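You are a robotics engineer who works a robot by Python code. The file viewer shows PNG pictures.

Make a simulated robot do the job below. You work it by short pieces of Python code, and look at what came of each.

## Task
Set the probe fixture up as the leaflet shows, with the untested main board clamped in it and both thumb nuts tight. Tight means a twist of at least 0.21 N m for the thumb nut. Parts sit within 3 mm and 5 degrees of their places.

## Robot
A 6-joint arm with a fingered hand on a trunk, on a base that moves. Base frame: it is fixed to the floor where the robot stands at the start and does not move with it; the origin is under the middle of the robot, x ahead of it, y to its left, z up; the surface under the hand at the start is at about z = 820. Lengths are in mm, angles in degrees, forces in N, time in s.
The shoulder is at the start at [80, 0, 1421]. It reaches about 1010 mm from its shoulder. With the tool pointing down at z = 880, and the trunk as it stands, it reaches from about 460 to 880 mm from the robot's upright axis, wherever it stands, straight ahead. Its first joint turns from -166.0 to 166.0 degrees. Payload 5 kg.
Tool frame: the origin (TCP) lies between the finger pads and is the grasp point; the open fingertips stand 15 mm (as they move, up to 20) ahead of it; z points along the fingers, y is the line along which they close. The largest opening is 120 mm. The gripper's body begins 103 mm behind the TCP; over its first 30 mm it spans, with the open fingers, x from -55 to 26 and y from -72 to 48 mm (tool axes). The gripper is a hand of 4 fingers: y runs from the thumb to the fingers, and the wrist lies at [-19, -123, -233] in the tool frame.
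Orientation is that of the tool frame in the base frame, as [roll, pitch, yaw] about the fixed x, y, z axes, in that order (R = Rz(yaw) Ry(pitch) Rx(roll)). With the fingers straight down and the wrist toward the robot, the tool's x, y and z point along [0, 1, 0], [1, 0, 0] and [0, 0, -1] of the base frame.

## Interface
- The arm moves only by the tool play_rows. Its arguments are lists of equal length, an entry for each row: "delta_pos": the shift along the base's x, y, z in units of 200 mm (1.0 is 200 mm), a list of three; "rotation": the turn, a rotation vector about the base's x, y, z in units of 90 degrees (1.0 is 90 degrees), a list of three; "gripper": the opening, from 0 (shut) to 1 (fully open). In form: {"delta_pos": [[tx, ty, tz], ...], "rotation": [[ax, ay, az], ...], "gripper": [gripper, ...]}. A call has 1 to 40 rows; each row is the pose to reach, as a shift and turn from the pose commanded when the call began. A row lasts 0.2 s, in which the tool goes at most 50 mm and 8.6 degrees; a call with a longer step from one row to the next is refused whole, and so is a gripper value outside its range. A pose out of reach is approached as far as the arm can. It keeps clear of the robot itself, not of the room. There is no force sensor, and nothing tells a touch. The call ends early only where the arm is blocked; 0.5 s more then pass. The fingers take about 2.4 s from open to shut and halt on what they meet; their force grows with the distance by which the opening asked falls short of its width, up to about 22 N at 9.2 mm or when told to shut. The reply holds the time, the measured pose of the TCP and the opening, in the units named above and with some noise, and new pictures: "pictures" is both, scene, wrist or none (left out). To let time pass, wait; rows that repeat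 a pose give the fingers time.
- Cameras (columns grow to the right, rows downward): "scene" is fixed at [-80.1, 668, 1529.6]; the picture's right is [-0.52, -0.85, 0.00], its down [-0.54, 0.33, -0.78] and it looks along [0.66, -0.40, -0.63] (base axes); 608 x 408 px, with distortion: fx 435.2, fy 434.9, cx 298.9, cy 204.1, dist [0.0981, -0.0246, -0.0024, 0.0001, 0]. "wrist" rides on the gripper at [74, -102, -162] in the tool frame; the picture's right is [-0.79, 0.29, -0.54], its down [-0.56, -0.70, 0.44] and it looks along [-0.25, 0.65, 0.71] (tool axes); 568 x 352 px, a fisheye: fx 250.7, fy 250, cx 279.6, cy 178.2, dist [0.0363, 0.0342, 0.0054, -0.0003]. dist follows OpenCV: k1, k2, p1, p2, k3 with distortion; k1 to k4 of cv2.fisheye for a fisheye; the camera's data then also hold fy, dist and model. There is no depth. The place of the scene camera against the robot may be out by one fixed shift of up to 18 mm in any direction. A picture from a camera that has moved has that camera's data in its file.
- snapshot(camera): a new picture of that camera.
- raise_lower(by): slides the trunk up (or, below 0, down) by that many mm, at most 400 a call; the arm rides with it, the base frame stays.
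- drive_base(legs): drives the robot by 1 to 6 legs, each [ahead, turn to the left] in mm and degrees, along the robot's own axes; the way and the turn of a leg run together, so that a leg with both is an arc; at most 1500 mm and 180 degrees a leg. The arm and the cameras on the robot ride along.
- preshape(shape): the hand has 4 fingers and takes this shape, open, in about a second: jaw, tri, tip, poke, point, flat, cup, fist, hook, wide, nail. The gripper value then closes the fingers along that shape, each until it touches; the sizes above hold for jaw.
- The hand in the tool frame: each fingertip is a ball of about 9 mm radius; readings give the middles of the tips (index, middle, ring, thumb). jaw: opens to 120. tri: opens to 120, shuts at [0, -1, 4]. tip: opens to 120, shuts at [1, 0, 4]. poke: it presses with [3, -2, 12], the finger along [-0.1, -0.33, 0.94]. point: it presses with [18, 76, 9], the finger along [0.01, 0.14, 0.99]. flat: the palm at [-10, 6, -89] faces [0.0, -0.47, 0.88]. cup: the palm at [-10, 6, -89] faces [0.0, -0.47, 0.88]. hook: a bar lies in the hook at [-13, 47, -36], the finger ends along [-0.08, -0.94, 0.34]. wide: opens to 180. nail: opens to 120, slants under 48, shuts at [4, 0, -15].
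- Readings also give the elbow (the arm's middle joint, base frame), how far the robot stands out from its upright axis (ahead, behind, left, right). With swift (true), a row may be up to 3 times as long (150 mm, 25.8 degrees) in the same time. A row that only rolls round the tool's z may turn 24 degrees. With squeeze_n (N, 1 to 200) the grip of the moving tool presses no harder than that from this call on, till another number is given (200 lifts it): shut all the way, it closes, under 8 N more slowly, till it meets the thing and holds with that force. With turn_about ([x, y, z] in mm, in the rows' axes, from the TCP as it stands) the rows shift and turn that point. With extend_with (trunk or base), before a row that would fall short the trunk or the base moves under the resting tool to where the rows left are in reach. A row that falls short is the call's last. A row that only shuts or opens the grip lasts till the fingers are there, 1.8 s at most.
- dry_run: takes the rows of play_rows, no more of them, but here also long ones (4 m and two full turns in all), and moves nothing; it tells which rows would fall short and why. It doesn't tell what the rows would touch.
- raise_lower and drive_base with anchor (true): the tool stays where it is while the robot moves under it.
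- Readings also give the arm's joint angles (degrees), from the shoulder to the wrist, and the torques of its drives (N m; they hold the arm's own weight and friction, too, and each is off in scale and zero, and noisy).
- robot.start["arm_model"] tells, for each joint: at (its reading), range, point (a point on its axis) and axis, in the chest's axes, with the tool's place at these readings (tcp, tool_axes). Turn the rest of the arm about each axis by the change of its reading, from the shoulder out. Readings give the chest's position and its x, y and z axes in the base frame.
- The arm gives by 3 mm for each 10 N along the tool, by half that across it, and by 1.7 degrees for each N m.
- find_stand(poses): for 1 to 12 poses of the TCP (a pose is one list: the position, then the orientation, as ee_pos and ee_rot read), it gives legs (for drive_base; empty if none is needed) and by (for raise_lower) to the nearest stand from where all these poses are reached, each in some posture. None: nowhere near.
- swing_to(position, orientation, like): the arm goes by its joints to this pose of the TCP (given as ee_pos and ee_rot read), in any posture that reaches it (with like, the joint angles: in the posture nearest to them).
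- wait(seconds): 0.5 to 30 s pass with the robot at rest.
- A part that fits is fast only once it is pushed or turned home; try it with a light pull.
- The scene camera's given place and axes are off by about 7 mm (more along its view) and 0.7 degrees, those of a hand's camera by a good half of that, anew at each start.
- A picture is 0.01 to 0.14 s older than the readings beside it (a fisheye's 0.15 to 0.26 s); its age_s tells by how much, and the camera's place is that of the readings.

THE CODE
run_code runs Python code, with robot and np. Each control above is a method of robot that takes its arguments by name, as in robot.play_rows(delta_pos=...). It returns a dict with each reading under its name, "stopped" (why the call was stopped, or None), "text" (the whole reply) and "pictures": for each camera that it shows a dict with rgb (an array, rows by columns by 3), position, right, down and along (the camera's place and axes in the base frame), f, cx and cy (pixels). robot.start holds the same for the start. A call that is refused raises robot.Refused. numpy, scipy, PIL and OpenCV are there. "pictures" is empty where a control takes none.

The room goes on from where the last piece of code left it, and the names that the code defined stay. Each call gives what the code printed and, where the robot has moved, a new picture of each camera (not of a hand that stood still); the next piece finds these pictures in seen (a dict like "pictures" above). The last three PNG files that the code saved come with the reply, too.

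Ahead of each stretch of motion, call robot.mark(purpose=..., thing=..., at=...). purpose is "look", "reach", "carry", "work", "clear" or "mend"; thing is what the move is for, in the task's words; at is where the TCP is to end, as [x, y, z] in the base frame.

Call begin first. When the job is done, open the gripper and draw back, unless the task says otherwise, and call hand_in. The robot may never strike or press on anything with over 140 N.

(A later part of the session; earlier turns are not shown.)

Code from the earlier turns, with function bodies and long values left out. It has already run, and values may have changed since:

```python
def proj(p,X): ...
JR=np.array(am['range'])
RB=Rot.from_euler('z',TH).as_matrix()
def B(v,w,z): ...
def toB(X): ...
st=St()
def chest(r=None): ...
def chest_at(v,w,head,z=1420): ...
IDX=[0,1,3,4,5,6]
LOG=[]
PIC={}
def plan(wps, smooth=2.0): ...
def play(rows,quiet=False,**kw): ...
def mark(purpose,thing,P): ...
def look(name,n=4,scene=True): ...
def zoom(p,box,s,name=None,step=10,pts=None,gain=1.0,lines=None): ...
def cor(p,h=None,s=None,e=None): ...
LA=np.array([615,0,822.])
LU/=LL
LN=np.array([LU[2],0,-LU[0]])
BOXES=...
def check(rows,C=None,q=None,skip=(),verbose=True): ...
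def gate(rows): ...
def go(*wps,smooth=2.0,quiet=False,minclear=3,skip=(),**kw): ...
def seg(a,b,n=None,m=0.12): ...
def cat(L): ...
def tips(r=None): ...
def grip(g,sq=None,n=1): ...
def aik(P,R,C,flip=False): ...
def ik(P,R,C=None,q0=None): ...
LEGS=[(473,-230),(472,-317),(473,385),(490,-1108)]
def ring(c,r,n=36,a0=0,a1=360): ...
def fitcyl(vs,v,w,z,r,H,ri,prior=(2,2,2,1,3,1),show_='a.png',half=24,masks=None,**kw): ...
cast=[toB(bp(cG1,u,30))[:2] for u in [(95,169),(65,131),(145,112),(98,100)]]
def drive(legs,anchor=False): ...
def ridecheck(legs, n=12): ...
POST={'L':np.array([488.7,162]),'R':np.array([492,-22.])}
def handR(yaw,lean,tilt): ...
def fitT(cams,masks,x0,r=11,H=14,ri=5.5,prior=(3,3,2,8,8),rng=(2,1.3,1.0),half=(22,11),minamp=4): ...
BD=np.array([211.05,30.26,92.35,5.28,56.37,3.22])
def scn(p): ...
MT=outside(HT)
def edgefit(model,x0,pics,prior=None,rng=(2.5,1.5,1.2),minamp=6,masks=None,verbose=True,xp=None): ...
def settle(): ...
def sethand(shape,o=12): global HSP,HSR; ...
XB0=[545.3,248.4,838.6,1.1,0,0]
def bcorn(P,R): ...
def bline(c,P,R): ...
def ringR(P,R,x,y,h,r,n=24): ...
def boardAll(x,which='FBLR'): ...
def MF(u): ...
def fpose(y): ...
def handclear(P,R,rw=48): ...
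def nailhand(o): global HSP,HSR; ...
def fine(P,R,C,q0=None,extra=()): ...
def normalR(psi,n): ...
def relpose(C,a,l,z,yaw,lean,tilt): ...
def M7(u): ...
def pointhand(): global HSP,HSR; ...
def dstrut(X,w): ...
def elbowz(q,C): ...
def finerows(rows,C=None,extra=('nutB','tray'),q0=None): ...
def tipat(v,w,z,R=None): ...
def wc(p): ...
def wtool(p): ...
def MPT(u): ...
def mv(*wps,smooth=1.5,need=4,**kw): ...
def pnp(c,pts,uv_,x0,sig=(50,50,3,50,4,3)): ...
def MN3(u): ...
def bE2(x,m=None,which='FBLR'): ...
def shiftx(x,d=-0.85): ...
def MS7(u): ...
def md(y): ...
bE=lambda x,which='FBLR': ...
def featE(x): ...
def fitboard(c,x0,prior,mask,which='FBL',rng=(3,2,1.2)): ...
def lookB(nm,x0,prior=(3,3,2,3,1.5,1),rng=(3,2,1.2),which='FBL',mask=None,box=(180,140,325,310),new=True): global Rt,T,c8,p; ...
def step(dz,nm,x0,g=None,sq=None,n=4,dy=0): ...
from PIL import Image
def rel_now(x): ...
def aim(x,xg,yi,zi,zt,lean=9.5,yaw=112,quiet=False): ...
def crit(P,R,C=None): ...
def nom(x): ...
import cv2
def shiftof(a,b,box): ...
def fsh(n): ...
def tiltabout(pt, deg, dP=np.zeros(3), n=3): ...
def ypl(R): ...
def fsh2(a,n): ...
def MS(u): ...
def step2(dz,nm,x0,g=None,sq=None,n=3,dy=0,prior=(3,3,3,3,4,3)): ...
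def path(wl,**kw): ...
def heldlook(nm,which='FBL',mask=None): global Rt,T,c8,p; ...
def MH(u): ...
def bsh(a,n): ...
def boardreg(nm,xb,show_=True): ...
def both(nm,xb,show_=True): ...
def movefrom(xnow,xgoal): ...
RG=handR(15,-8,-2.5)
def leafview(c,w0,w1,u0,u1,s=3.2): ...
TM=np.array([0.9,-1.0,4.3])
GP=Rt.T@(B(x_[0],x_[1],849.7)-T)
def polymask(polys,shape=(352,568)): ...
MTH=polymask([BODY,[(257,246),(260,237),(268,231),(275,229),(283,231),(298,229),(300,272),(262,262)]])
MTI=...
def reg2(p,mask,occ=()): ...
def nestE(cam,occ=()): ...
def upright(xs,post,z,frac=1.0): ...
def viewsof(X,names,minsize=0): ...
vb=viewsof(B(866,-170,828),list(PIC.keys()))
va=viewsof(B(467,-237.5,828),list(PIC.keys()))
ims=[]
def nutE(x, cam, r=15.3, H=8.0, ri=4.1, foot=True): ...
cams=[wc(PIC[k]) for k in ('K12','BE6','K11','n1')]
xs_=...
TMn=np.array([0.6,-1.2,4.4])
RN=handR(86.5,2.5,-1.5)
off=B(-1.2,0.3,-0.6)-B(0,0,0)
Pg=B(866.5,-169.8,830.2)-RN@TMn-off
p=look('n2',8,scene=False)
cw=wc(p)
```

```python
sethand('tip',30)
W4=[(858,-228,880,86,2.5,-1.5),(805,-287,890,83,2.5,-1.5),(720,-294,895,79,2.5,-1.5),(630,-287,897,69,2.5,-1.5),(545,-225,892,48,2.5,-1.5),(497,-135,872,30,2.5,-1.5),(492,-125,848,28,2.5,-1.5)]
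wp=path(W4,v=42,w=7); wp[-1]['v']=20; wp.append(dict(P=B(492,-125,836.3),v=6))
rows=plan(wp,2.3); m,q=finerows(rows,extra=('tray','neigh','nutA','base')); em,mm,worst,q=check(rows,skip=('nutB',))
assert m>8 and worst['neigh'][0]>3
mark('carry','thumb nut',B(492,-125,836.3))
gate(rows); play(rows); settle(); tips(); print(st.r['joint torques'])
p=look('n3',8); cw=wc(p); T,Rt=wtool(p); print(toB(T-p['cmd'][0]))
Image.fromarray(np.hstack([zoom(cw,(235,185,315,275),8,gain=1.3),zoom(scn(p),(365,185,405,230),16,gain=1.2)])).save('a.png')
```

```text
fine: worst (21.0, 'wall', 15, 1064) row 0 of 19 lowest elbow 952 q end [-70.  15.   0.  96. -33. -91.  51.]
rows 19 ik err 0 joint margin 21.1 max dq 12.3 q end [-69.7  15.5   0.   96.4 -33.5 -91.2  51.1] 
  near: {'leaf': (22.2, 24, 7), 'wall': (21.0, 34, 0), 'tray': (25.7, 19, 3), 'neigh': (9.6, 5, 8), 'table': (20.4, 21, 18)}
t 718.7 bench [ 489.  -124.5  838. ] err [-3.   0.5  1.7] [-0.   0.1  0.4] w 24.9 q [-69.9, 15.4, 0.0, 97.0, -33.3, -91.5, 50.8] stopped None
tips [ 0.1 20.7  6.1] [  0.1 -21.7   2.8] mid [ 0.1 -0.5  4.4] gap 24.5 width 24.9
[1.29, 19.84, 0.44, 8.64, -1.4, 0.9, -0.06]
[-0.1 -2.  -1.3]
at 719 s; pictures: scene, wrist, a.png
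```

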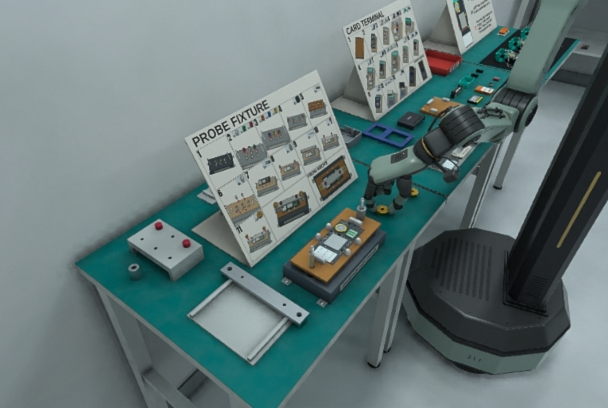

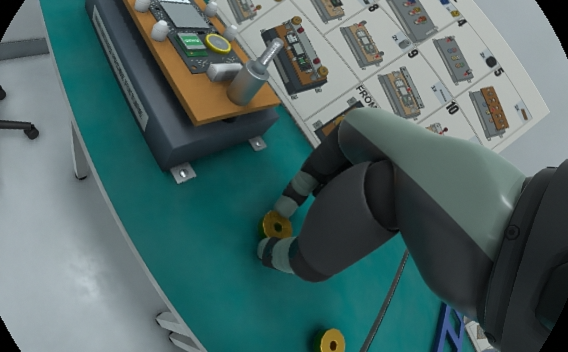

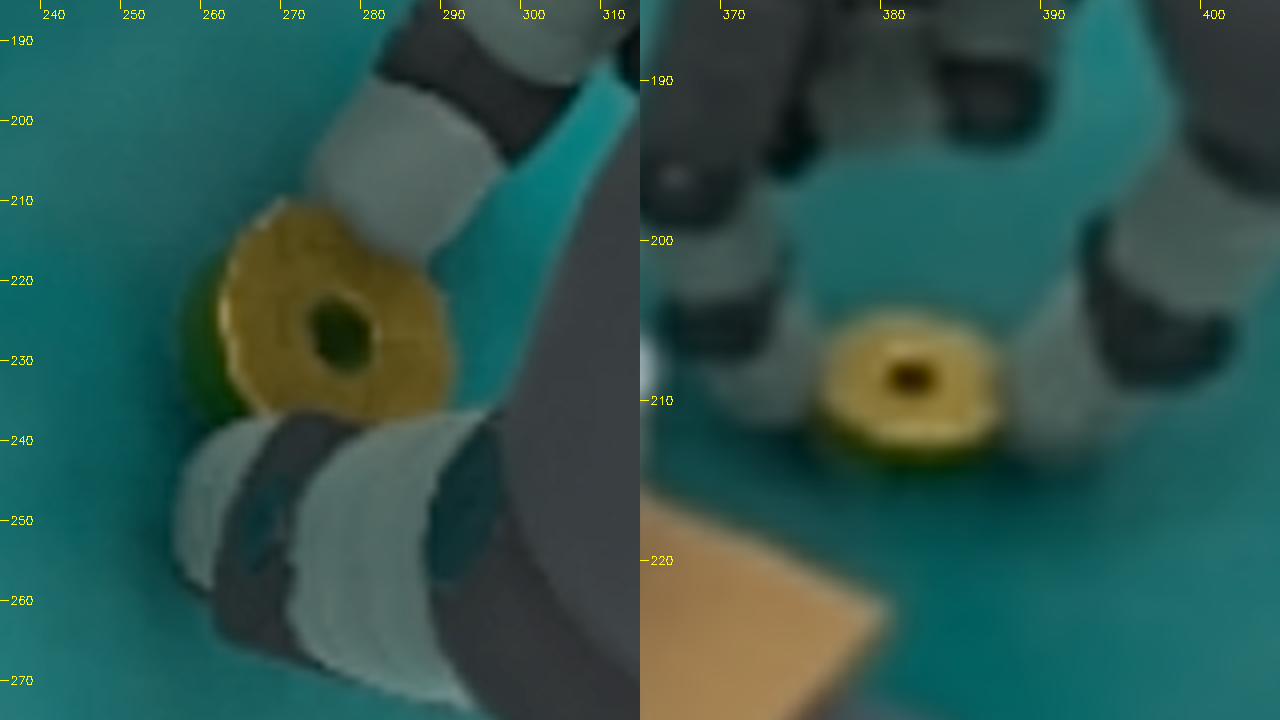

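```python
print(JR,IDX)
def okq(P,R,C,m=4):
    out=[]
    for fl in (False,True):
        q,over=aik(P,R,C,fl); viol=np.maximum(np.maximum(JR[:,0]+m-q,q-JR[:,1]+m),0)[IDX].sum()+over+max(0,20-q[3])
        if viol<=0: out.append(q)
    return out
def yawrange(post,C,z=935):
    ok=[y for y in range(-180,181,10) if any(q[5]<0 for q in okq(B(post[0],post[1],z),handR(y,0,0),C))]
    return ok
for stand in ((-3,70,53.3),(60,70,53.3),(-60,70,53.3)):
    for cz in (1370,1460,1550,1620):
        C=chest_at(*stand,cz); 
        def rs(ok):
            s=''; prev=None
            for y in ok:
                if prev is None or y-prev>10: s+=('..%d'%prev if prev is not None else '')+' %d'%y
                prev=y
            return s+'..%s'%prev
        print(stand,cz,'L',rs(yawrange(POST['L'],C)),'| R',rs(yawrange(POST['R'],C)))
```

```text
[[-164.  164.]
 [ -66.  124.]
 [   0.    0.]
 [   2.  147.]
 [-164.  164.]
 [-115.  115.]
 [-172.  172.]] [0, 1, 3, 4, 5, 6]
(-3, 70, 53.3) 1370 L  -40..50 | R  -70..30
(-3, 70, 53.3) 1460 L  -70..80 | R  -90..60
(-3, 70, 53.3) 1550 L  -90..100 | R  -120..90
(-3, 70, 53.3) 1620 L  -130..170 | R  -180..140 180..180
(60, 70, 53.3) 1370 L  -40..50 | R  -70..20
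(60, 70, 53.3) 1460 L  -60..70 | R  -90..50
(60, 70, 53.3) 1550 L  -80..100 | R  -110..70
(60, 70, 53.3) 1620 L  -110..120 | R  -140..110
(-60, 70, 53.3) 1370 L  -50..60 | R  -80..50
(-60, 70, 53.3) 1460 L  -70..90 | R  -100..70
(-60, 70, 53.3) 1550 L  -100..130 | R  -180..-180 -130..130 180..180
(-60, 70, 53.3) 1620 L  -140..120 | R  -140..90
at 719 s; pictures: none, as the robot has not moved
```

```python
P0=st.P.copy(); R0=st.R.copy()
play([(P0+[0,0,-0.9],R0,st.g),(P0+[0,0,-0.9],R0,0.37)])
Pc,Rc=relpose(chest(),560,90,1070,30,5,-18); print(toB(Pc),ypl(Rc))
Pc,Rc=relpose(chest(),470,300,1070,20,0,-12); print(toB(Pc),ypl(Rc))
BOXES['nutB']=([475,-141,820],[507,-109,834]); sethand('tip',44)
LEGS2=[[-227,0],[0,80],[745,0],[100,-44]]
sP,sR,sr_=st.P.copy(),st.R.copy(),dict(st.r)
for a,l,z,y,ln,tl in ((560,90,1070,30,5,-18),(470,300,1070,20,0,-12),(500,200,1050,20,0,-12),(400,400,1030,20,0,-10)):
    Pc,Rc=relpose(chest(),a,l,z,y,ln,tl); q,e=ik(Pc,Rc); st.P,st.R=Pc,Rc; st.r=dict(sr_); st.r['joint angles']=list(q)
    print((a,l,z),q.round(0),round(e)); ridecheck(LEGS2); st.P,st.R,st.r=sP.copy(),sR.copy(),sr_
print(cast,LEGS)
```

```text
t 721.1 bench [ 489.2 -125.3  836.7] err [-2.8 -0.3  1.3] [-0.   0.2 -0.2] w 45.3 q [-69.9, 15.4, 0.0, 96.9, -33.5, -91.7, 51.2] stopped None
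[ 789.2 -440.2 1070. ] [ 47.3   5.  -18. ]
[ 640.8 -266.5 1070. ] [ 37.3  -0.  -12. ]
(560, 90, 1070) [   1.   13.    0.  140.   23. -100.  -19.] 0
ride: base [  -5.4   73.2 1357.5] tcp [ 257.1  576.  1069.9] base clear 36.0 {'neigh': (22.7, 5)}
(470, 300, 1070) [ -43.   16.    0.  139.  -18. -108.   10.] 0
ride: base [  -5.4   73.2 1357.5] tcp [  35.   629.3 1069.9] base clear 36.0 {'neigh': (31.4, 5)}
(500, 200, 1050) [ -25.   10.    0.  144.   -4. -105.    2.] 0
ride: base [  -5.4   73.2 1357.5] tcp [ 133.1  593.6 1049.9] base clear 36.0 {'neigh': (17.2, 5)}
(400, 400, 1030) [ -62.   16.    0.  130.  -30. -105.   23.] 0
ride: base [  -5.4   73.2 1357.5] tcp [ -87.1  633.  1029.9] base clear 36.0 {}
[array([138.9, 453.2]), array([-72. , 591.7]), array([251. , 858.5]), array([ -7.8, 831.2])] [(473, -230), (472, -317), (473, 385), (490, -1108)]
at 721 s; pictures: scene, wrist
```

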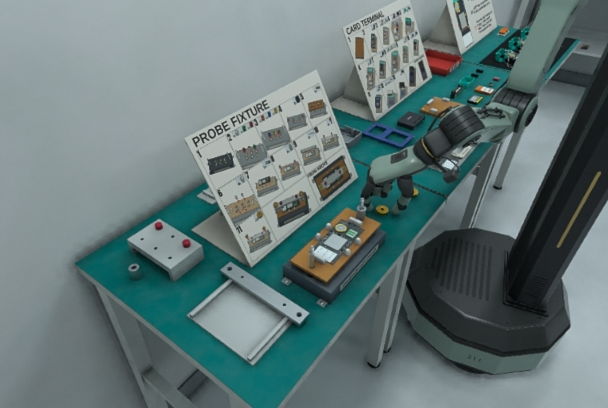

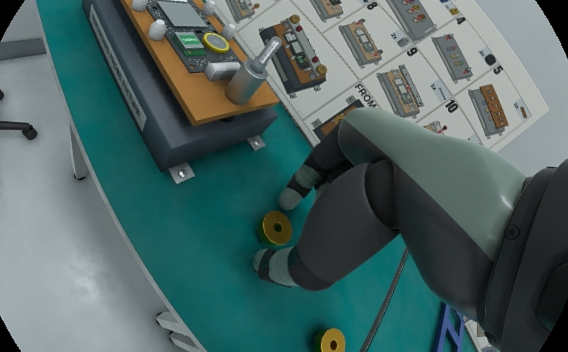

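```python
Pc,Rc=relpose(chest(),560,90,1070,30,5,-18)
mark('reach','grey spacer',B(784,371,845))
go(dict(P=st.P+[0,0,35],v=25),dict(P=B(535,-215,960),R=handR(34,3,-8)),dict(P=B(650,-380,1050),R=handR(42,4,-16)),dict(P=Pc,R=Rc),smooth=2.5,skip=('nutB',))
assert ridecheck(LEGS2)>15
drive(LEGS2)
print(st.r['text'])
```

```text
Traceback (most recent call last):
  File "code435", line 3, in <module>
    go(dict(P=st.P+[0,0,35],v=25),dict(P=B(535,-215,960),R=handR(34,3,-8)),dict(P=B(650,-380,1050),R=handR(42,4,-16)),dict(P=Pc,R=Rc),smooth=2.5,skip=('nutB',))
    ~~^^^^^^^^^^^^^^^^^^^^^^^^^^^^^^^^^^^^^^^^^^^^^^^^^^^^^^^^^^^^^^^^^^^^^^^^^^^^^^^^^^^^^^^^^^^^^^^^^^^^^^^^^^^^^^^^^^^^^^^^^^^^^^^^^^^^^^^^^^^^^^^^^^^^^^^^^^
  File "code13", line 46, in go
    rows=plan(wps,smooth); gate(rows)
                           ~~~~^^^^^^
  File "code13", line 44, in gate
    if not t.startswith('every row is in reach'): raise RuntimeError(t)
                                                  ^^^^^^^^^^^^^^^^^^^^^
RuntimeError: would fall short: row 10, 11, 12, 13, 14, 15, 16 (row 10: joint 3 at its end (1 is at the shoulder); short by 27.0 mm and 1.0 degrees; another posture of the arm reaches the last pose; with extend_with the robot looks for a place from which the rows are in reach)
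fingertips at the last pose, as now bent (base frame): [[901.0, -115.0, 1077.0], [887.0, -167.0, 1126.0], [904.0, -181.0, 1135.0], [879.0, -172.0, 1059.0]]
at 721 s; pictures: scene, wrist
```

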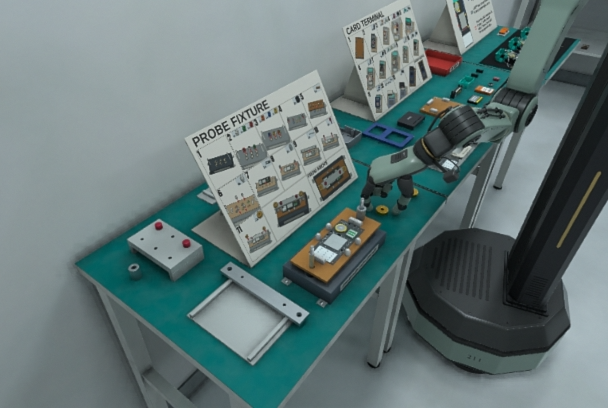

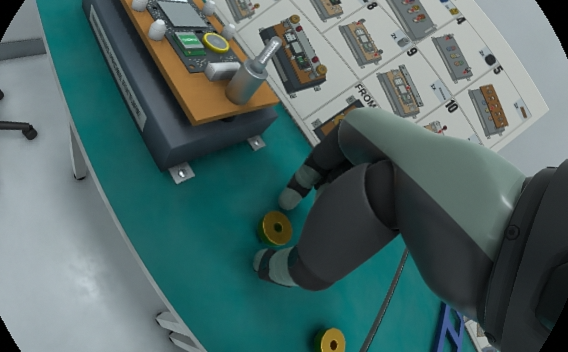

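```python
def arcpose(b,r,z,y,ln,tl): return dict(zip(('P','R'),relpose(chest(),r*np.cos(np.radians(b)),r*np.sin(np.radians(b)),z,y,ln,tl)))
wp=[dict(P=st.P+[0,0,40],v=25),arcpose(45,585,935,22,3,-7),arcpose(33,562,975,30,4,-12),arcpose(20,562,1030,31,5,-16),dict(P=Pc,R=Rc)]
rows=plan(wp,2.5); check(rows,skip=('nutB',))
go(*wp,smooth=2.5,skip=('nutB',))
assert ridecheck(LEGS2)>15
drive(LEGS2)
```

```text
rows 16 ik err 0 joint margin 6.5 max dq 8.4 q end [   1.3   13.     0.   139.9   22.9 -100.3  -18.6] 
  near: {'neigh': (9.5, 5, 10), 'table': (24.6, 21, 0)}
rows 16 ik err 0 joint margin 6.5 max dq 8.4 q end [   1.3   13.     0.   139.9   22.9 -100.3  -18.6] 
  near: {'neigh': (9.5, 5, 10), 'table': (24.6, 21, 0)}
t 724.8 bench [ 786.5 -439.5 1072.9] err [-2.7  0.7  2.9] [0.1 0.4 0.2] w 45.6 q [1.5, 13.4, 0.0, 140.3, 23.3, -101.3, -18.2] stopped None
ride: base [  -5.2   73.  1357.6] tcp [ 257.1  575.9 1070. ] base clear 37.0 {'neigh': (23.6, 5)}
t 737.1 bench [ 236.8  568.6 1072.2] err [0. 0. 0.] [0. 0. 0.] w 45.6 q [1.3, 13.0, 0.0, 140.6, 22.8, -100.6, -18.0] stopped None
base [-15.   61.9] 53.9 chest [ -18.    64.8 1357. ]
at 737 s; pictures: scene, wrist
```

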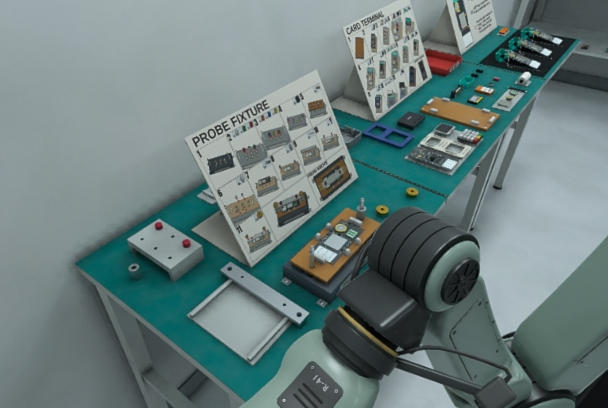

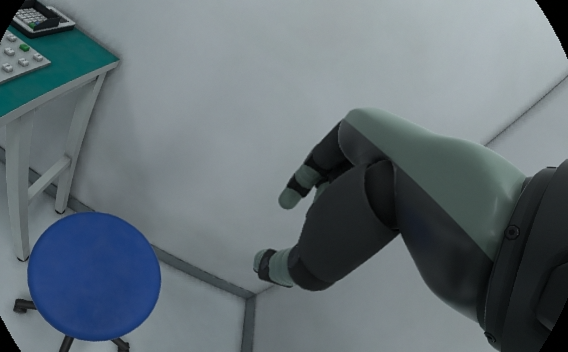

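```python
sethand('tip',44)
print(okq(B(786,371,845),RG,chest()),okq(B(492,161,962),RG,chest()),okq(B(492,161,900),RG,chest()))
go(dict(P=B(450,520,1010),R=handR(55,0,-10),v=48),dict(P=B(700,410,930),R=handR(22,-7,-3.5),v=48),dict(P=B(780,372,905),R=RG,g=0.33),dict(P=B(787,370,888),v=20),smooth=2.5); settle(); tips()
p=look('g8',8); cw=wc(p); cs=scn(p); T,Rt=wtool(p); off=T-p['cmd'][0]; print(toB(off))
xg=fitcyl([cw],784.3,371.3,849.3,10,29.5,5.04,prior=(3,3,.5,.1,.3,.2),half=24,masks=[MTH]); print(xg)
xg2=fitcyl([cs],784.3,371.3,849.3,10,29.5,5.04,prior=(3,3,.5,.1,.3,.2),half=14,show_='b.png'); print(xg2)
```

```text
[array([ 40.1,  46.2,   0. ,  44.3,   8.9, -51.1,  -1.4])] [array([  62.4,    7.8,    0. ,  129.8,   21.1, -101.6,   -9.6])] [array([ 62.4,   2.3,   0. , 124.1,  20.6, -91.1, -13.6]), array([  62.4,    2.3,    0. ,  124.1, -159.4,   91.1,  166.4])]
rows 17 ik err 0 joint margin 6.9 max dq 9.1 q end [ 40.2  45.9   0.   51.9   8.2 -58.5  -0.2] 
  near: {'rack': (24.3, 19, 16), 'greyB': (25.9, 19, 16)}
t 740.9 bench [787.8 369.3 888.3] err [ 0.8 -0.7  0.3] [ 0.1  0.  -0. ] w 39.8 q [40.3, 46.1, 0.0, 51.7, 8.3, -58.4, -0.3] stopped None
tips [-0.2 29.   4.6] [ -0.1 -30.1   4.2] mid [-0.2 -0.6  4.4] gap 41.1 width 39.8
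[ 1.5 -1.9 -2.8]
fit [783.89, 369.68, 849.3, 10.01, 29.49, 5.02] n [36] mad px 0.11
[783.9 369.7 849.3  10.   29.5   5. ]
fit [783.37, 371.64, 849.3, 10.07, 29.56, 4.81] n [75] mad px 0.12
[783.4 371.6 849.3  10.1  29.6   4.8]
at 741 s; pictures: scene, wrist, a.png, b.png
```

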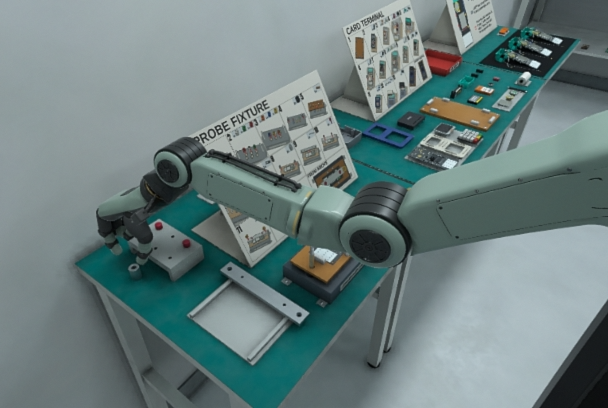

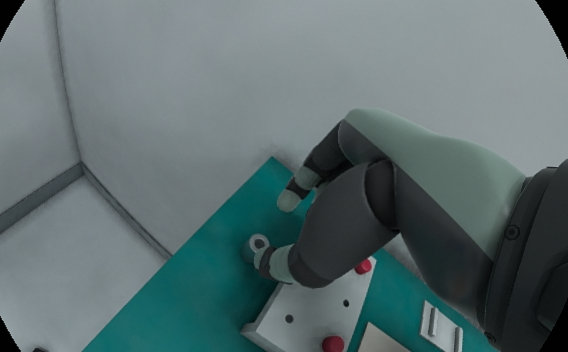

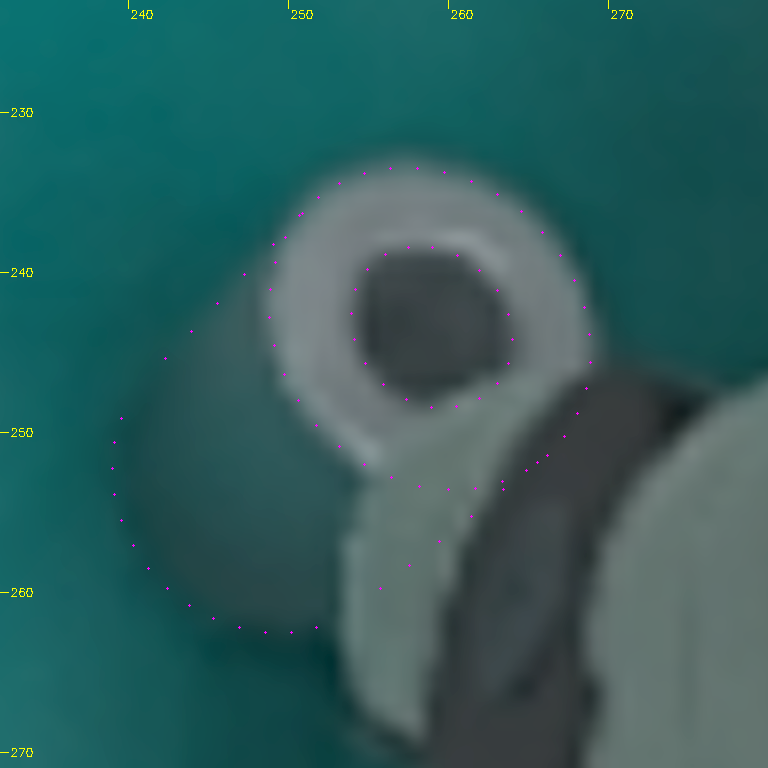

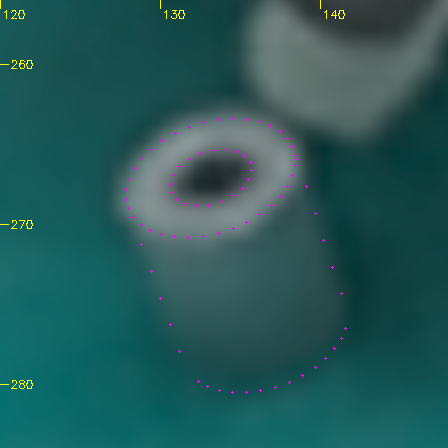

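```python
import inspect
print(list(BOXES.keys()))
Pg=B(xg[0],xg[1],840.4)-RG@TM-off
print(toB(Pg),toB(st.P),toB(off))
mark('reach','grey spacer',Pg)
go(dict(P=Pg,g=0.3,v=20),skip=('greyB',),minclear=-1)
r=grip(0,sq=10)
p=look('gB_grasp'); Image.fromarray(p['rgb'].astype(np.uint8)).resize((1136,704)).save('a.png')
```

```text
['base', 'rack', 'plate', 'tray', 'greyB', 'pin4', 'pin5', 'nutA', 'nutB', 'neigh', 'bar', 'nest', 'stopL', 'stopR', 'wpBR', 'wpFL', 'wpBL', 'wpFR', 'standB', 'board', 'spR']
[783.6 370.3 847.4] [787. 370. 888.] [ 1.5 -1.9 -2.8]
rows 4 ik err 0 joint margin 43.7 max dq 2.4 q end [ 40.1  45.6   0.   45.7   8.7 -51.9  -1.2] 
  near: {'rack': (9.9, 21, 3), 'table': (30.5, 21, 3)}
t 742.5 bench [784.8 369.9 846.5] err [ 1.2 -0.4 -0.9] [0.2 0.1 0.1] w 36.8 q [40.2, 45.7, 0.0, 45.6, 8.9, -51.9, -1.3] stopped None
t 744.2 bench [784.7 369.8 846.7] err [ 1.1 -0.5 -0.7] [0.1 0.  0.1] w 14.9 q [40.2, 45.7, 0.0, 45.7, 8.9, -52.0, -1.3] stopped None
at 744 s; pictures: scene, wrist, a.png
```

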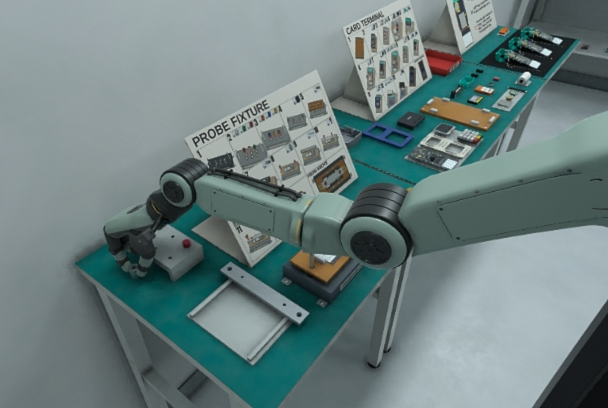

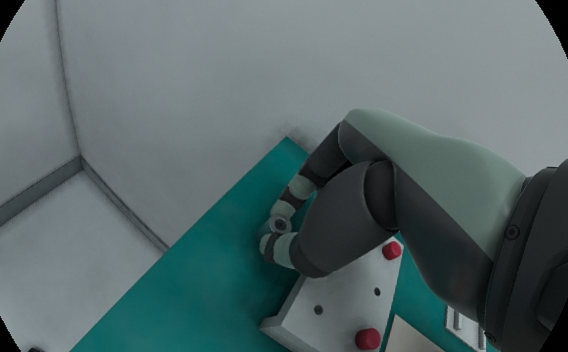

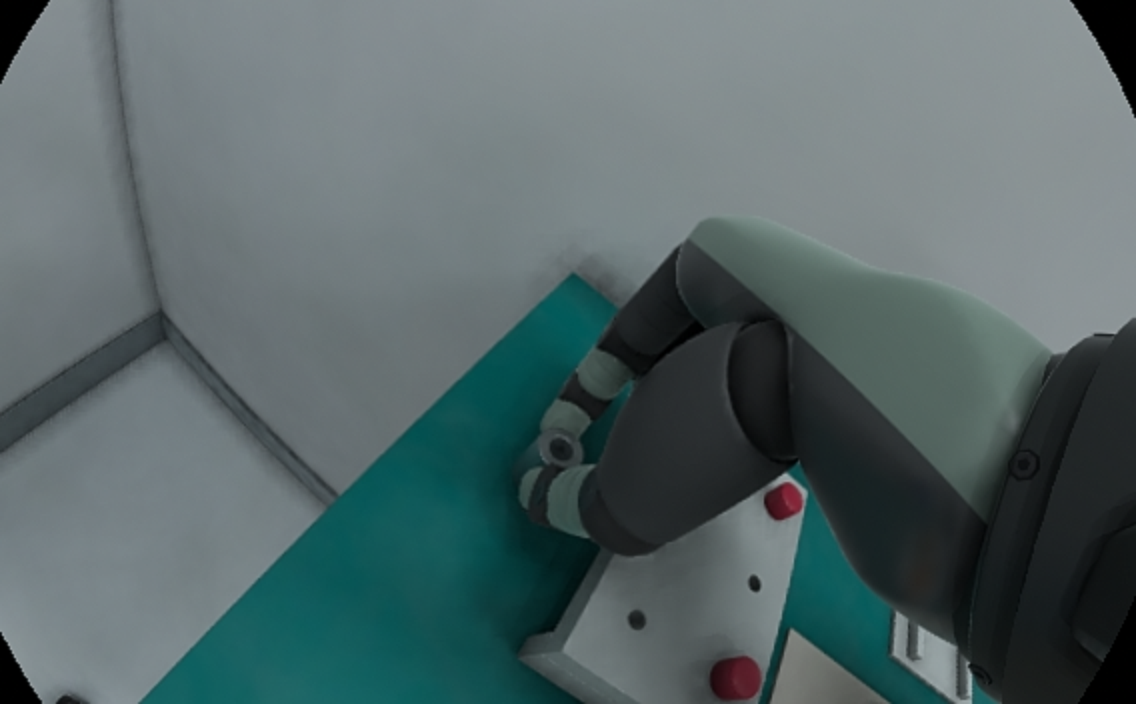

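```python
print([(l['time_s'],l['gripper_width']) for l in LOG[-16:]])
print(list(PIC.keys())[-10:])
ks=list(PIC.keys())[-8:]
ims=[zoom(PIC[k],(250,195,310,255),5,gain=1.4) for k in ks]
Image.fromarray(np.vstack([np.hstack(ims[:4]),np.hstack(ims[4:])])).save('a.png')
Pp=B(*POST['L'],929.5+7+29.5)-RG@GP-off
print(toB(Pp))
rows=plan([dict(P=st.P+B(0,0,40),v=25),dict(P=B(720,350,960)),dict(P=Pp+B(30,25,15)),dict(P=Pp,v=20)])
check(rows,skip=('greyB',))
```

```text
[(697.4, 17.7), (699.1, 17.6), (701.0, 15.6), (702.7, 36.6), (703.9, 36.6), (708.6, 49.2), (710.3, 46.1), (712.4, 24.9), (714.2, 24.9), (718.7, 24.9), (721.1, 45.3), (724.8, 45.6), (737.1, 45.6), (740.9, 39.8), (742.5, 36.8), (744.2, 14.9)]
['g3', 'g4', 'g5', 'g6', 'g7', 'n1', 'n2', 'n3', 'g8', 'gB_grasp']
[489.4 162.7 963.7]
rows 15 ik err 0 joint margin 13.0 max dq 11.0 q end [  62.1    7.6    0.   130.3   20.9 -101.8   -9.2] 
  near: {'postL': (24.6, 19, 12), 'rack': (11.4, 21, 0)}
at 744 s; pictures: a.png
```

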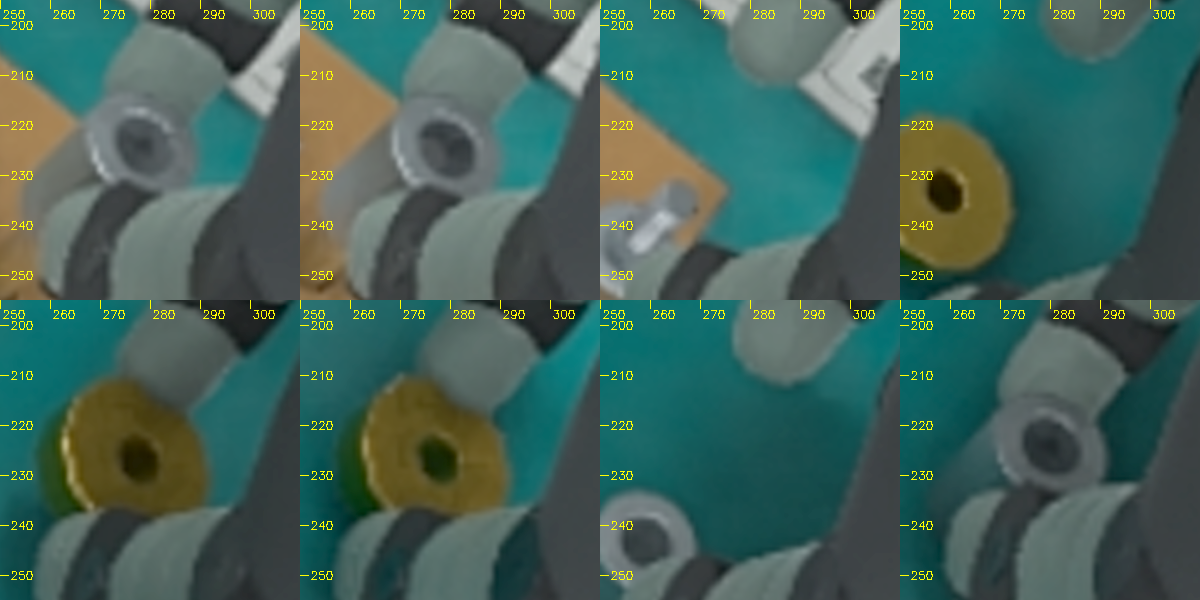

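```python
mark('carry','grey spacer',Pp-B(0,0,63))
go(dict(P=st.P+B(0,0,50),v=25),dict(P=B(720,350,965)),dict(P=Pp+B(30,25,15)),dict(P=Pp,v=15),skip=('greyB',))
del BOXES['greyB']
settle()
p=look('gB1')
Image.fromarray(np.hstack([zoom(p,(230,190,310,270),8,gain=1.4)])).save('a.png')
cw,cs,T,Rt=reg2(p,MTI)
xs=fitT([cw,cs],[MTH,None],[*POST['L'],936.5,0,0],r=10,H=29.5,ri=5.1,half=(24,12)); print(xs)
```

```text
rows 16 ik err 0 joint margin 13.0 max dq 10.7 q end [  62.1    7.6    0.   130.3   20.9 -101.8   -9.2] 
  near: {'postL': (24.4, 19, 13), 'rack': (11.4, 21, 0)}
t 747.9 bench [489.7 162.1 963.4] err [ 0.3 -0.6 -0.3] [ 0.1 -0.2  0.1] w 14.8 q [62.3, 7.8, 0.0, 130.3, 21.1, -101.8, -9.3] stopped None
ew [ 0.1  0.8 -3.   0.1 -0.   0. ] es [ 0.2  0.4 -0.5] tool-cmd [ 1.6 -0.8 -2.6]
fit [490.78, 163.22, 934.92, -1.11, -1.25] n [51, 68] mad px 0.18
[490.8 163.2 934.9  -1.1  -1.2]
at 748 s; pictures: scene, wrist, a.png, c.png
```

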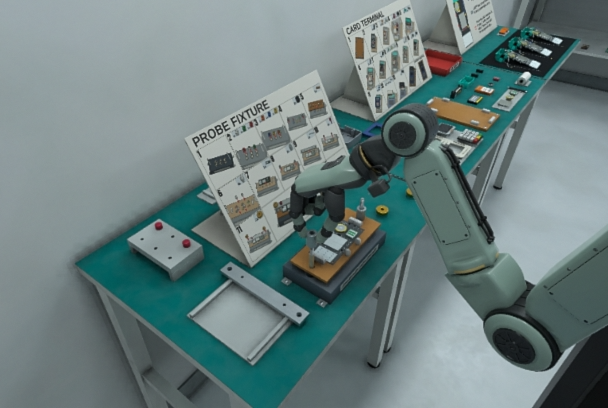

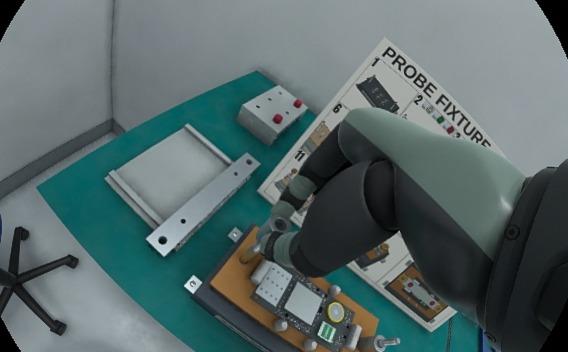

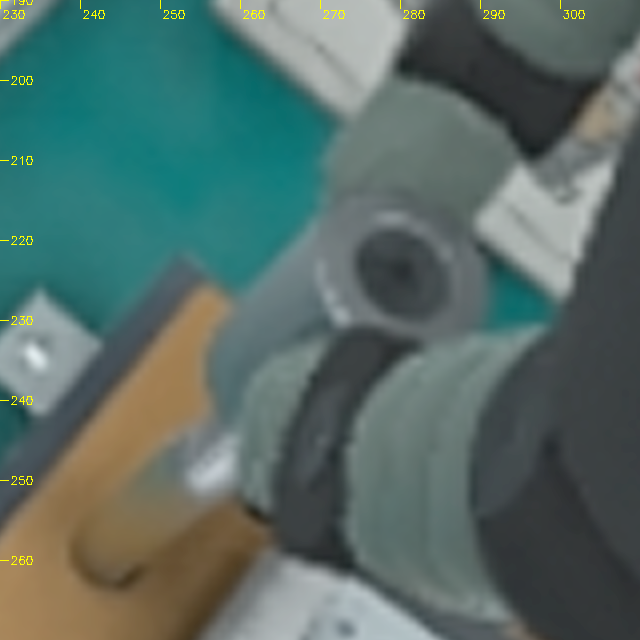

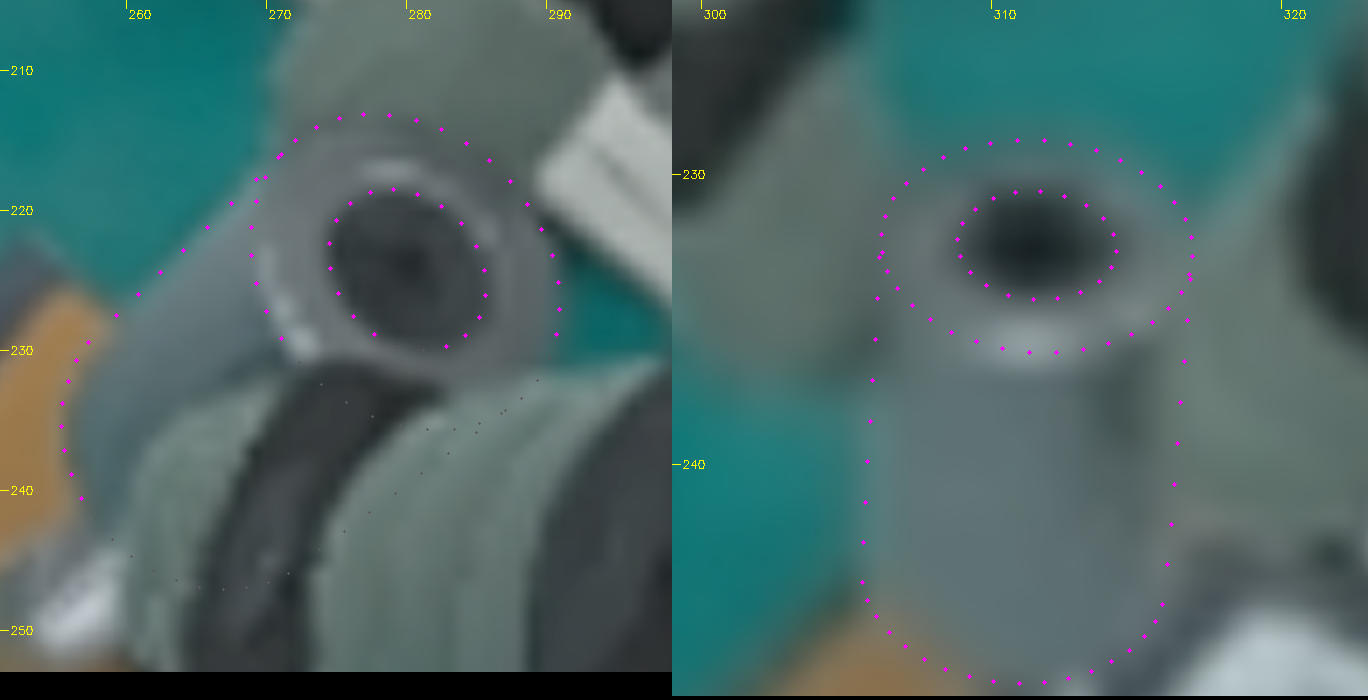

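```python
P1,R1=upright(xs,POST['L'],933)
P2=P1-B(0,0,18)
go(dict(P=P1,R=R1,v=5,n=1),dict(P=P2,v=7),skip=('postL',),smooth=1.0)
settle()
p=look('gB2')
cw,cs,T,Rt=reg2(p,MTI)
xs=fitT([cw,cs],[MTH,None],[*POST['L'],915,0,0],r=10,H=29.5,ri=5.1,half=(24,12)); print(xs)
```

```text
rows 5 ik err 0 joint margin 12.3 max dq 1.1 q end [  61.3    6.3    0.   128.6   19.1 -100.   -10.4] 
  near: {}
t 749.6 bench [488.9 162.6 943.7] err [ 0.9  0.3 -0.2] [-0.1 -0.1 -0. ] w 14.8 q [61.4, 6.4, 0.0, 128.6, 19.2, -99.9, -10.5] stopped None
ew [-0.2  0.7 -2.   0.1 -0.1  0.1] es [ 0.2  0.4 -0.4] tool-cmd [ 1.9 -0.2 -2.3]
fit [489.09, 162.44, 915.29, 0.33, 0.56] n [55, 71] mad px 0.15
[489.1 162.4 915.3   0.3   0.6]
at 750 s; pictures: scene, wrist, c.png
```

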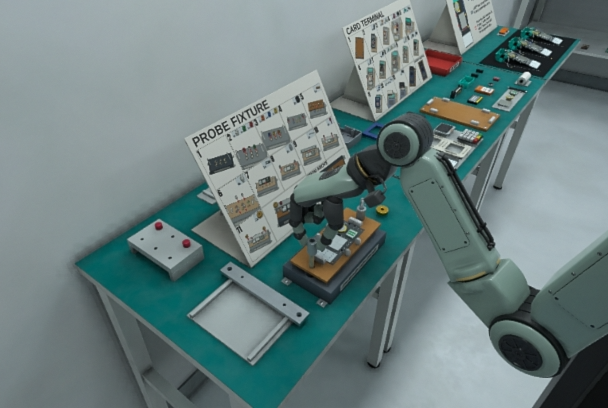

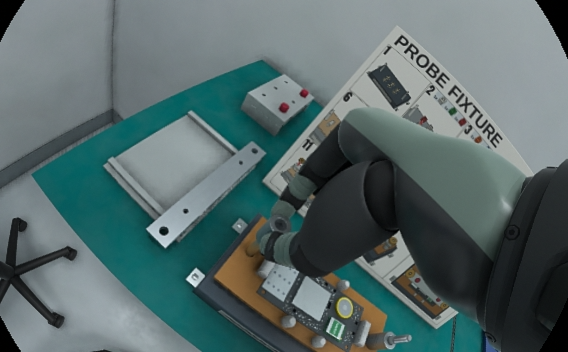

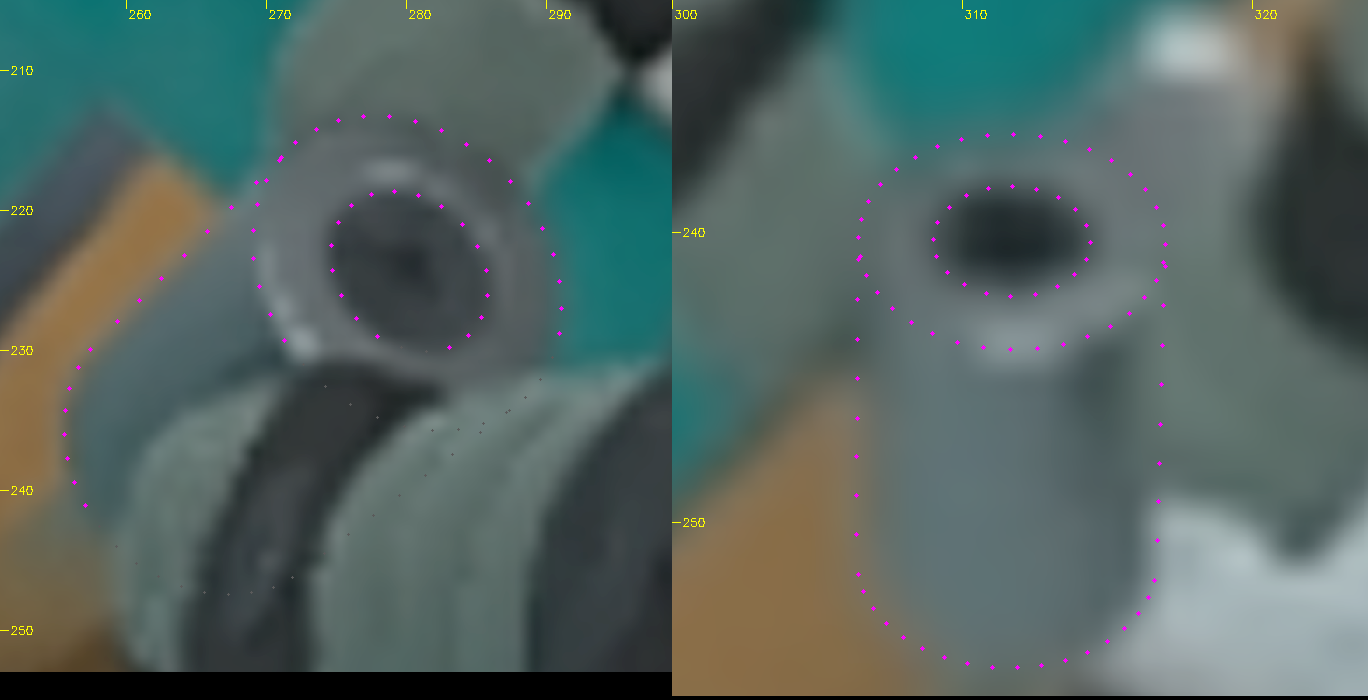

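```python
P1,R1=upright(xs,POST['L'],913,frac=0.5)
Pe=P1-B(0,0,913-873.5)
check(plan([dict(P=P1,R=R1),dict(P=Pe),dict(g=0.3,n=2)]),skip=('postL',))
go(dict(P=P1,R=R1,v=4,n=1),dict(P=P1-B(0,0,9),v=4),skip=('postL',),smooth=1.0)
settle()
p=look('gB3')
cw,cs,T,Rt=reg2(p,MTI)
xs=fitT([cw,cs],[MTH,None],[*POST['L'],904,0,0],r=10,H=29.5,ri=5.1,half=(24,12)); print(xs)
```

```text
rows 5 ik err 0 joint margin 16.9 max dq 3.7 q end [ 61.6   2.5   0.  124.7  19.2 -92.6 -13. ] 
  near: {'base': (32.9, 19, 2), 'nest': (12.9, 19, 2), 'stopL': (12.9, 19, 2), 'board': (14.0, 19, 2)}
rows 5 ik err 0 joint margin 15.3 max dq 0.6 q end [ 61.6   5.1   0.  127.7  19.4 -97.8 -11.2] 
  near: {}
t 751.7 bench [489.  160.6 933.7] err [ 1.3 -1.2  1.1] [0.1 0.1 0.1] w 14.9 q [61.8, 5.4, 0.0, 127.6, 19.7, -98.1, -11.2] stopped None
ew [-0.7  0.9 -2.5  0.1 -0.1  0. ] es [ 0.1  0.5 -0.3] tool-cmd [ 1.9 -0.8 -2.3]
fit [488.98, 162.1, 904.51, -0.66, -1.11] n [55, 79] mad px 0.14
[489.  162.1 904.5  -0.7  -1.1]
at 752 s; pictures: scene, wrist, c.png
```

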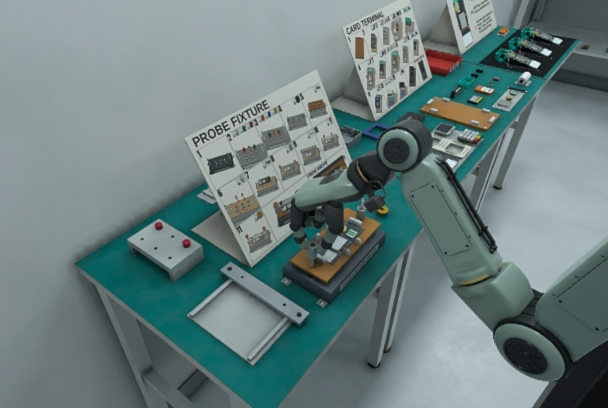

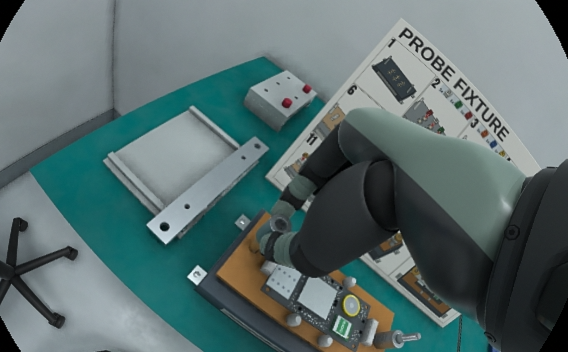

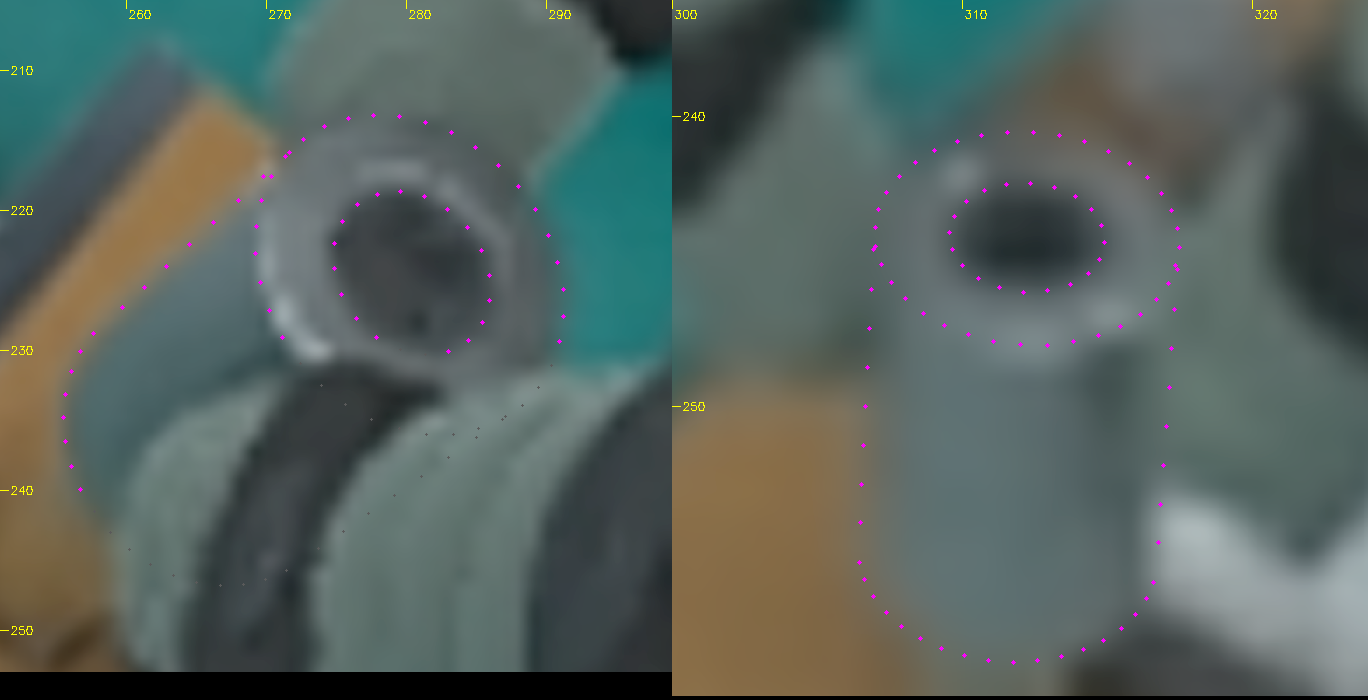

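```python
go(dict(P=st.P+B(0,0.2,873.4-904.5),v=9),skip=('postL',),smooth=1.5)
mark('clear','grey spacer',st.P+B(0,0,50))
grip(0.3)
p=look('gB4')
cw,cs,T,Rt=reg2(p,MTI)
xs=fitT([cw,cs],[MTH,None],[*POST['L'],873,0,0],r=10,H=29.5,ri=5.1,half=(24,12)); print(xs)
print(BD,XB0)
```

```text
rows 5 ik err 0 joint margin 17.7 max dq 1.4 q end [ 61.6   2.4   0.  124.7  19.2 -92.5 -13. ] 
  near: {'base': (32.3, 19, 4), 'nest': (12.3, 19, 4), 'stopL': (12.6, 19, 4), 'board': (13.8, 19, 4)}
t 753.6 bench [487.9 161.4 901. ] err [ 0.2 -0.7 -0.5] [0.2 0.2 0.2] w 13.9 q [61.8, 2.7, 0.0, 124.5, 19.5, -92.8, -13.1] stopped None
t 755.3 bench [488.  161.3 901.4] err [ 0.3 -0.8 -0.1] [0.1 0.1 0.1] w 35.2 q [61.8, 2.7, 0.0, 124.6, 19.5, -92.8, -13.1] stopped None
ew [ 0.3 -0.1 -3.2  0.1 -0.1  0. ] es [ 0.   0.5 -0.2] tool-cmd [ 1.9 -1.  -3. ]
fit [488.59, 162.14, 872.59, -0.82, 0.0] n [48, 69] mad px 0.17
[488.6 162.1 872.6  -0.8   0. ]
[211.1  30.3  92.3   5.3  56.4   3.2] [545.3, 248.4, 838.6, 1.1, 0, 0]
at 755 s; pictures: scene, wrist, c.png
```

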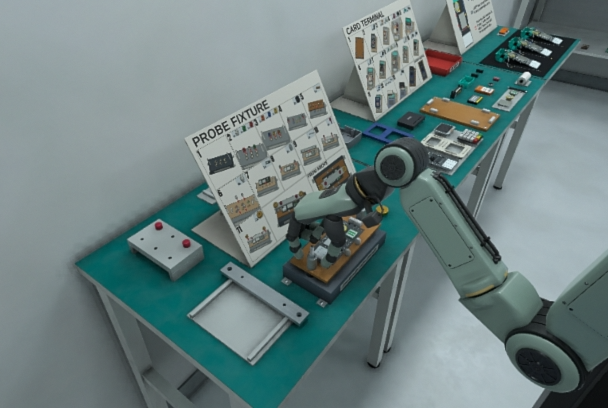

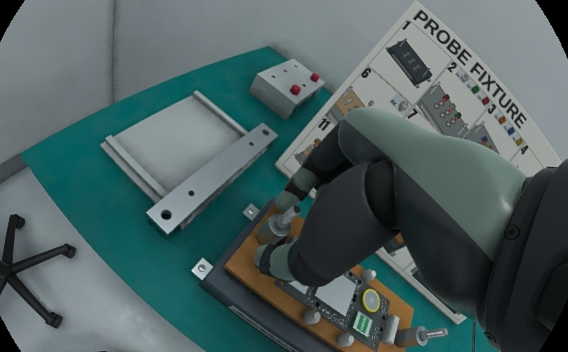

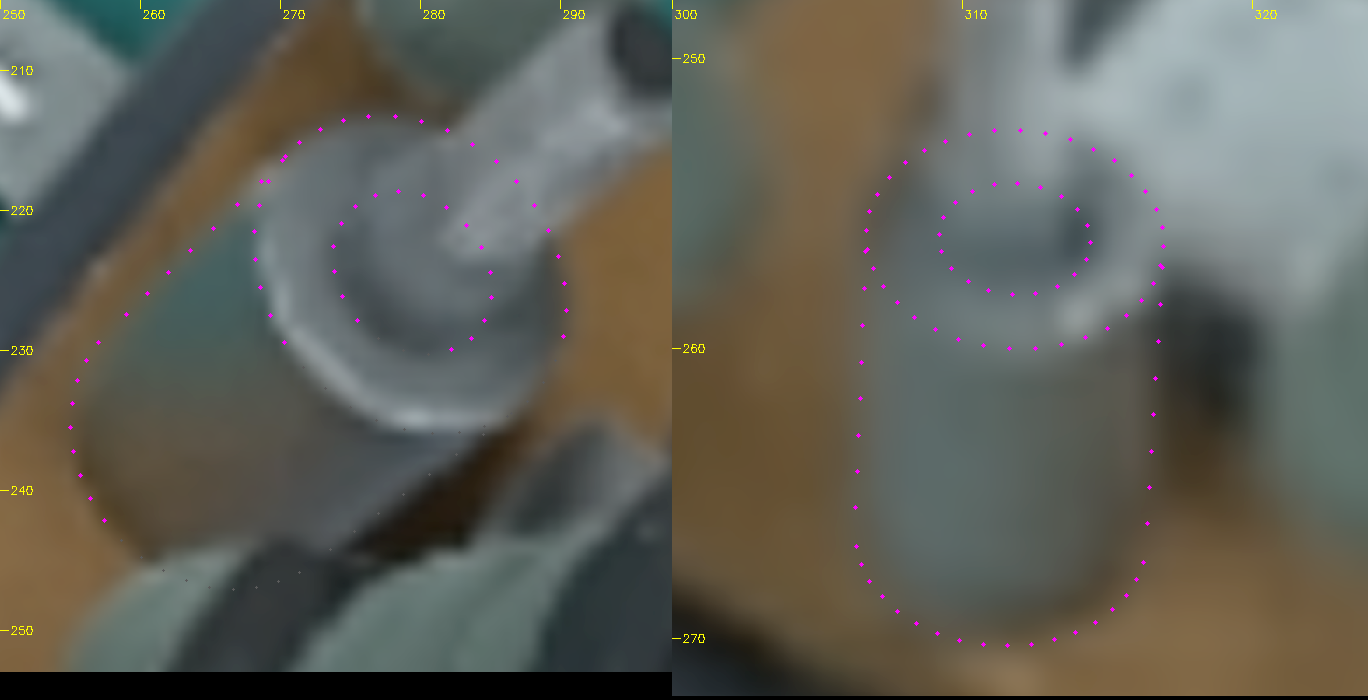

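```python
print(LA,LU,LN)
res=[]
for k,p in PIC.items():
    if not isinstance(p,dict) or p.get('model')!='fisheye': continue
    c=cor(p)
    for nm,(w,u) in dict(p9=(-85,130),p10=(-165,130),p11=(160,45),above=(-150,45)).items():
        X=(LA*[1,0,1]+u*LU+w*np.array([0,1,0.]))@RB.T
        d=X-c['position']; U=proj(c,X)[0]
        if 15<U[0]<553 and 15<U[1]<337 and MT(U)[0]:
            res.append((nm,k,round(np.linalg.norm(d)),round(abs(d@(LN@RB.T))/np.linalg.norm(d),2),U.round()))
for nm in ['p9','p10','p11','above']:
    print(sorted([r for r in res if r[0]==nm],key=lambda r:r[2]/np.sqrt(r[3]))[:6])
Image.fromarray(leafview(cor(PIC['L1']),215,-220,0,310,3.2)).save('a.png')
```

```text
[615.   0. 822.] [0.5 0.  0.9] [ 0.9  0.  -0.5]
Traceback (most recent call last):
  File "code447", line 9, in <module>
    if 15<U[0]<553 and 15<U[1]<337 and MT(U)[0]:
                                       ~~^^^
  File "code23", line 3, in <lambda>
    return lambda u:np.array([all(cv2.pointPolygonTest(P,(float(a),float(b)),False)<0 for P in Ps) for a,b in u])
                                                                                                       ^^^
TypeError: cannot unpack non-iterable numpy.float64 object
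at 755 s; pictures: none, as the robot has not moved
```

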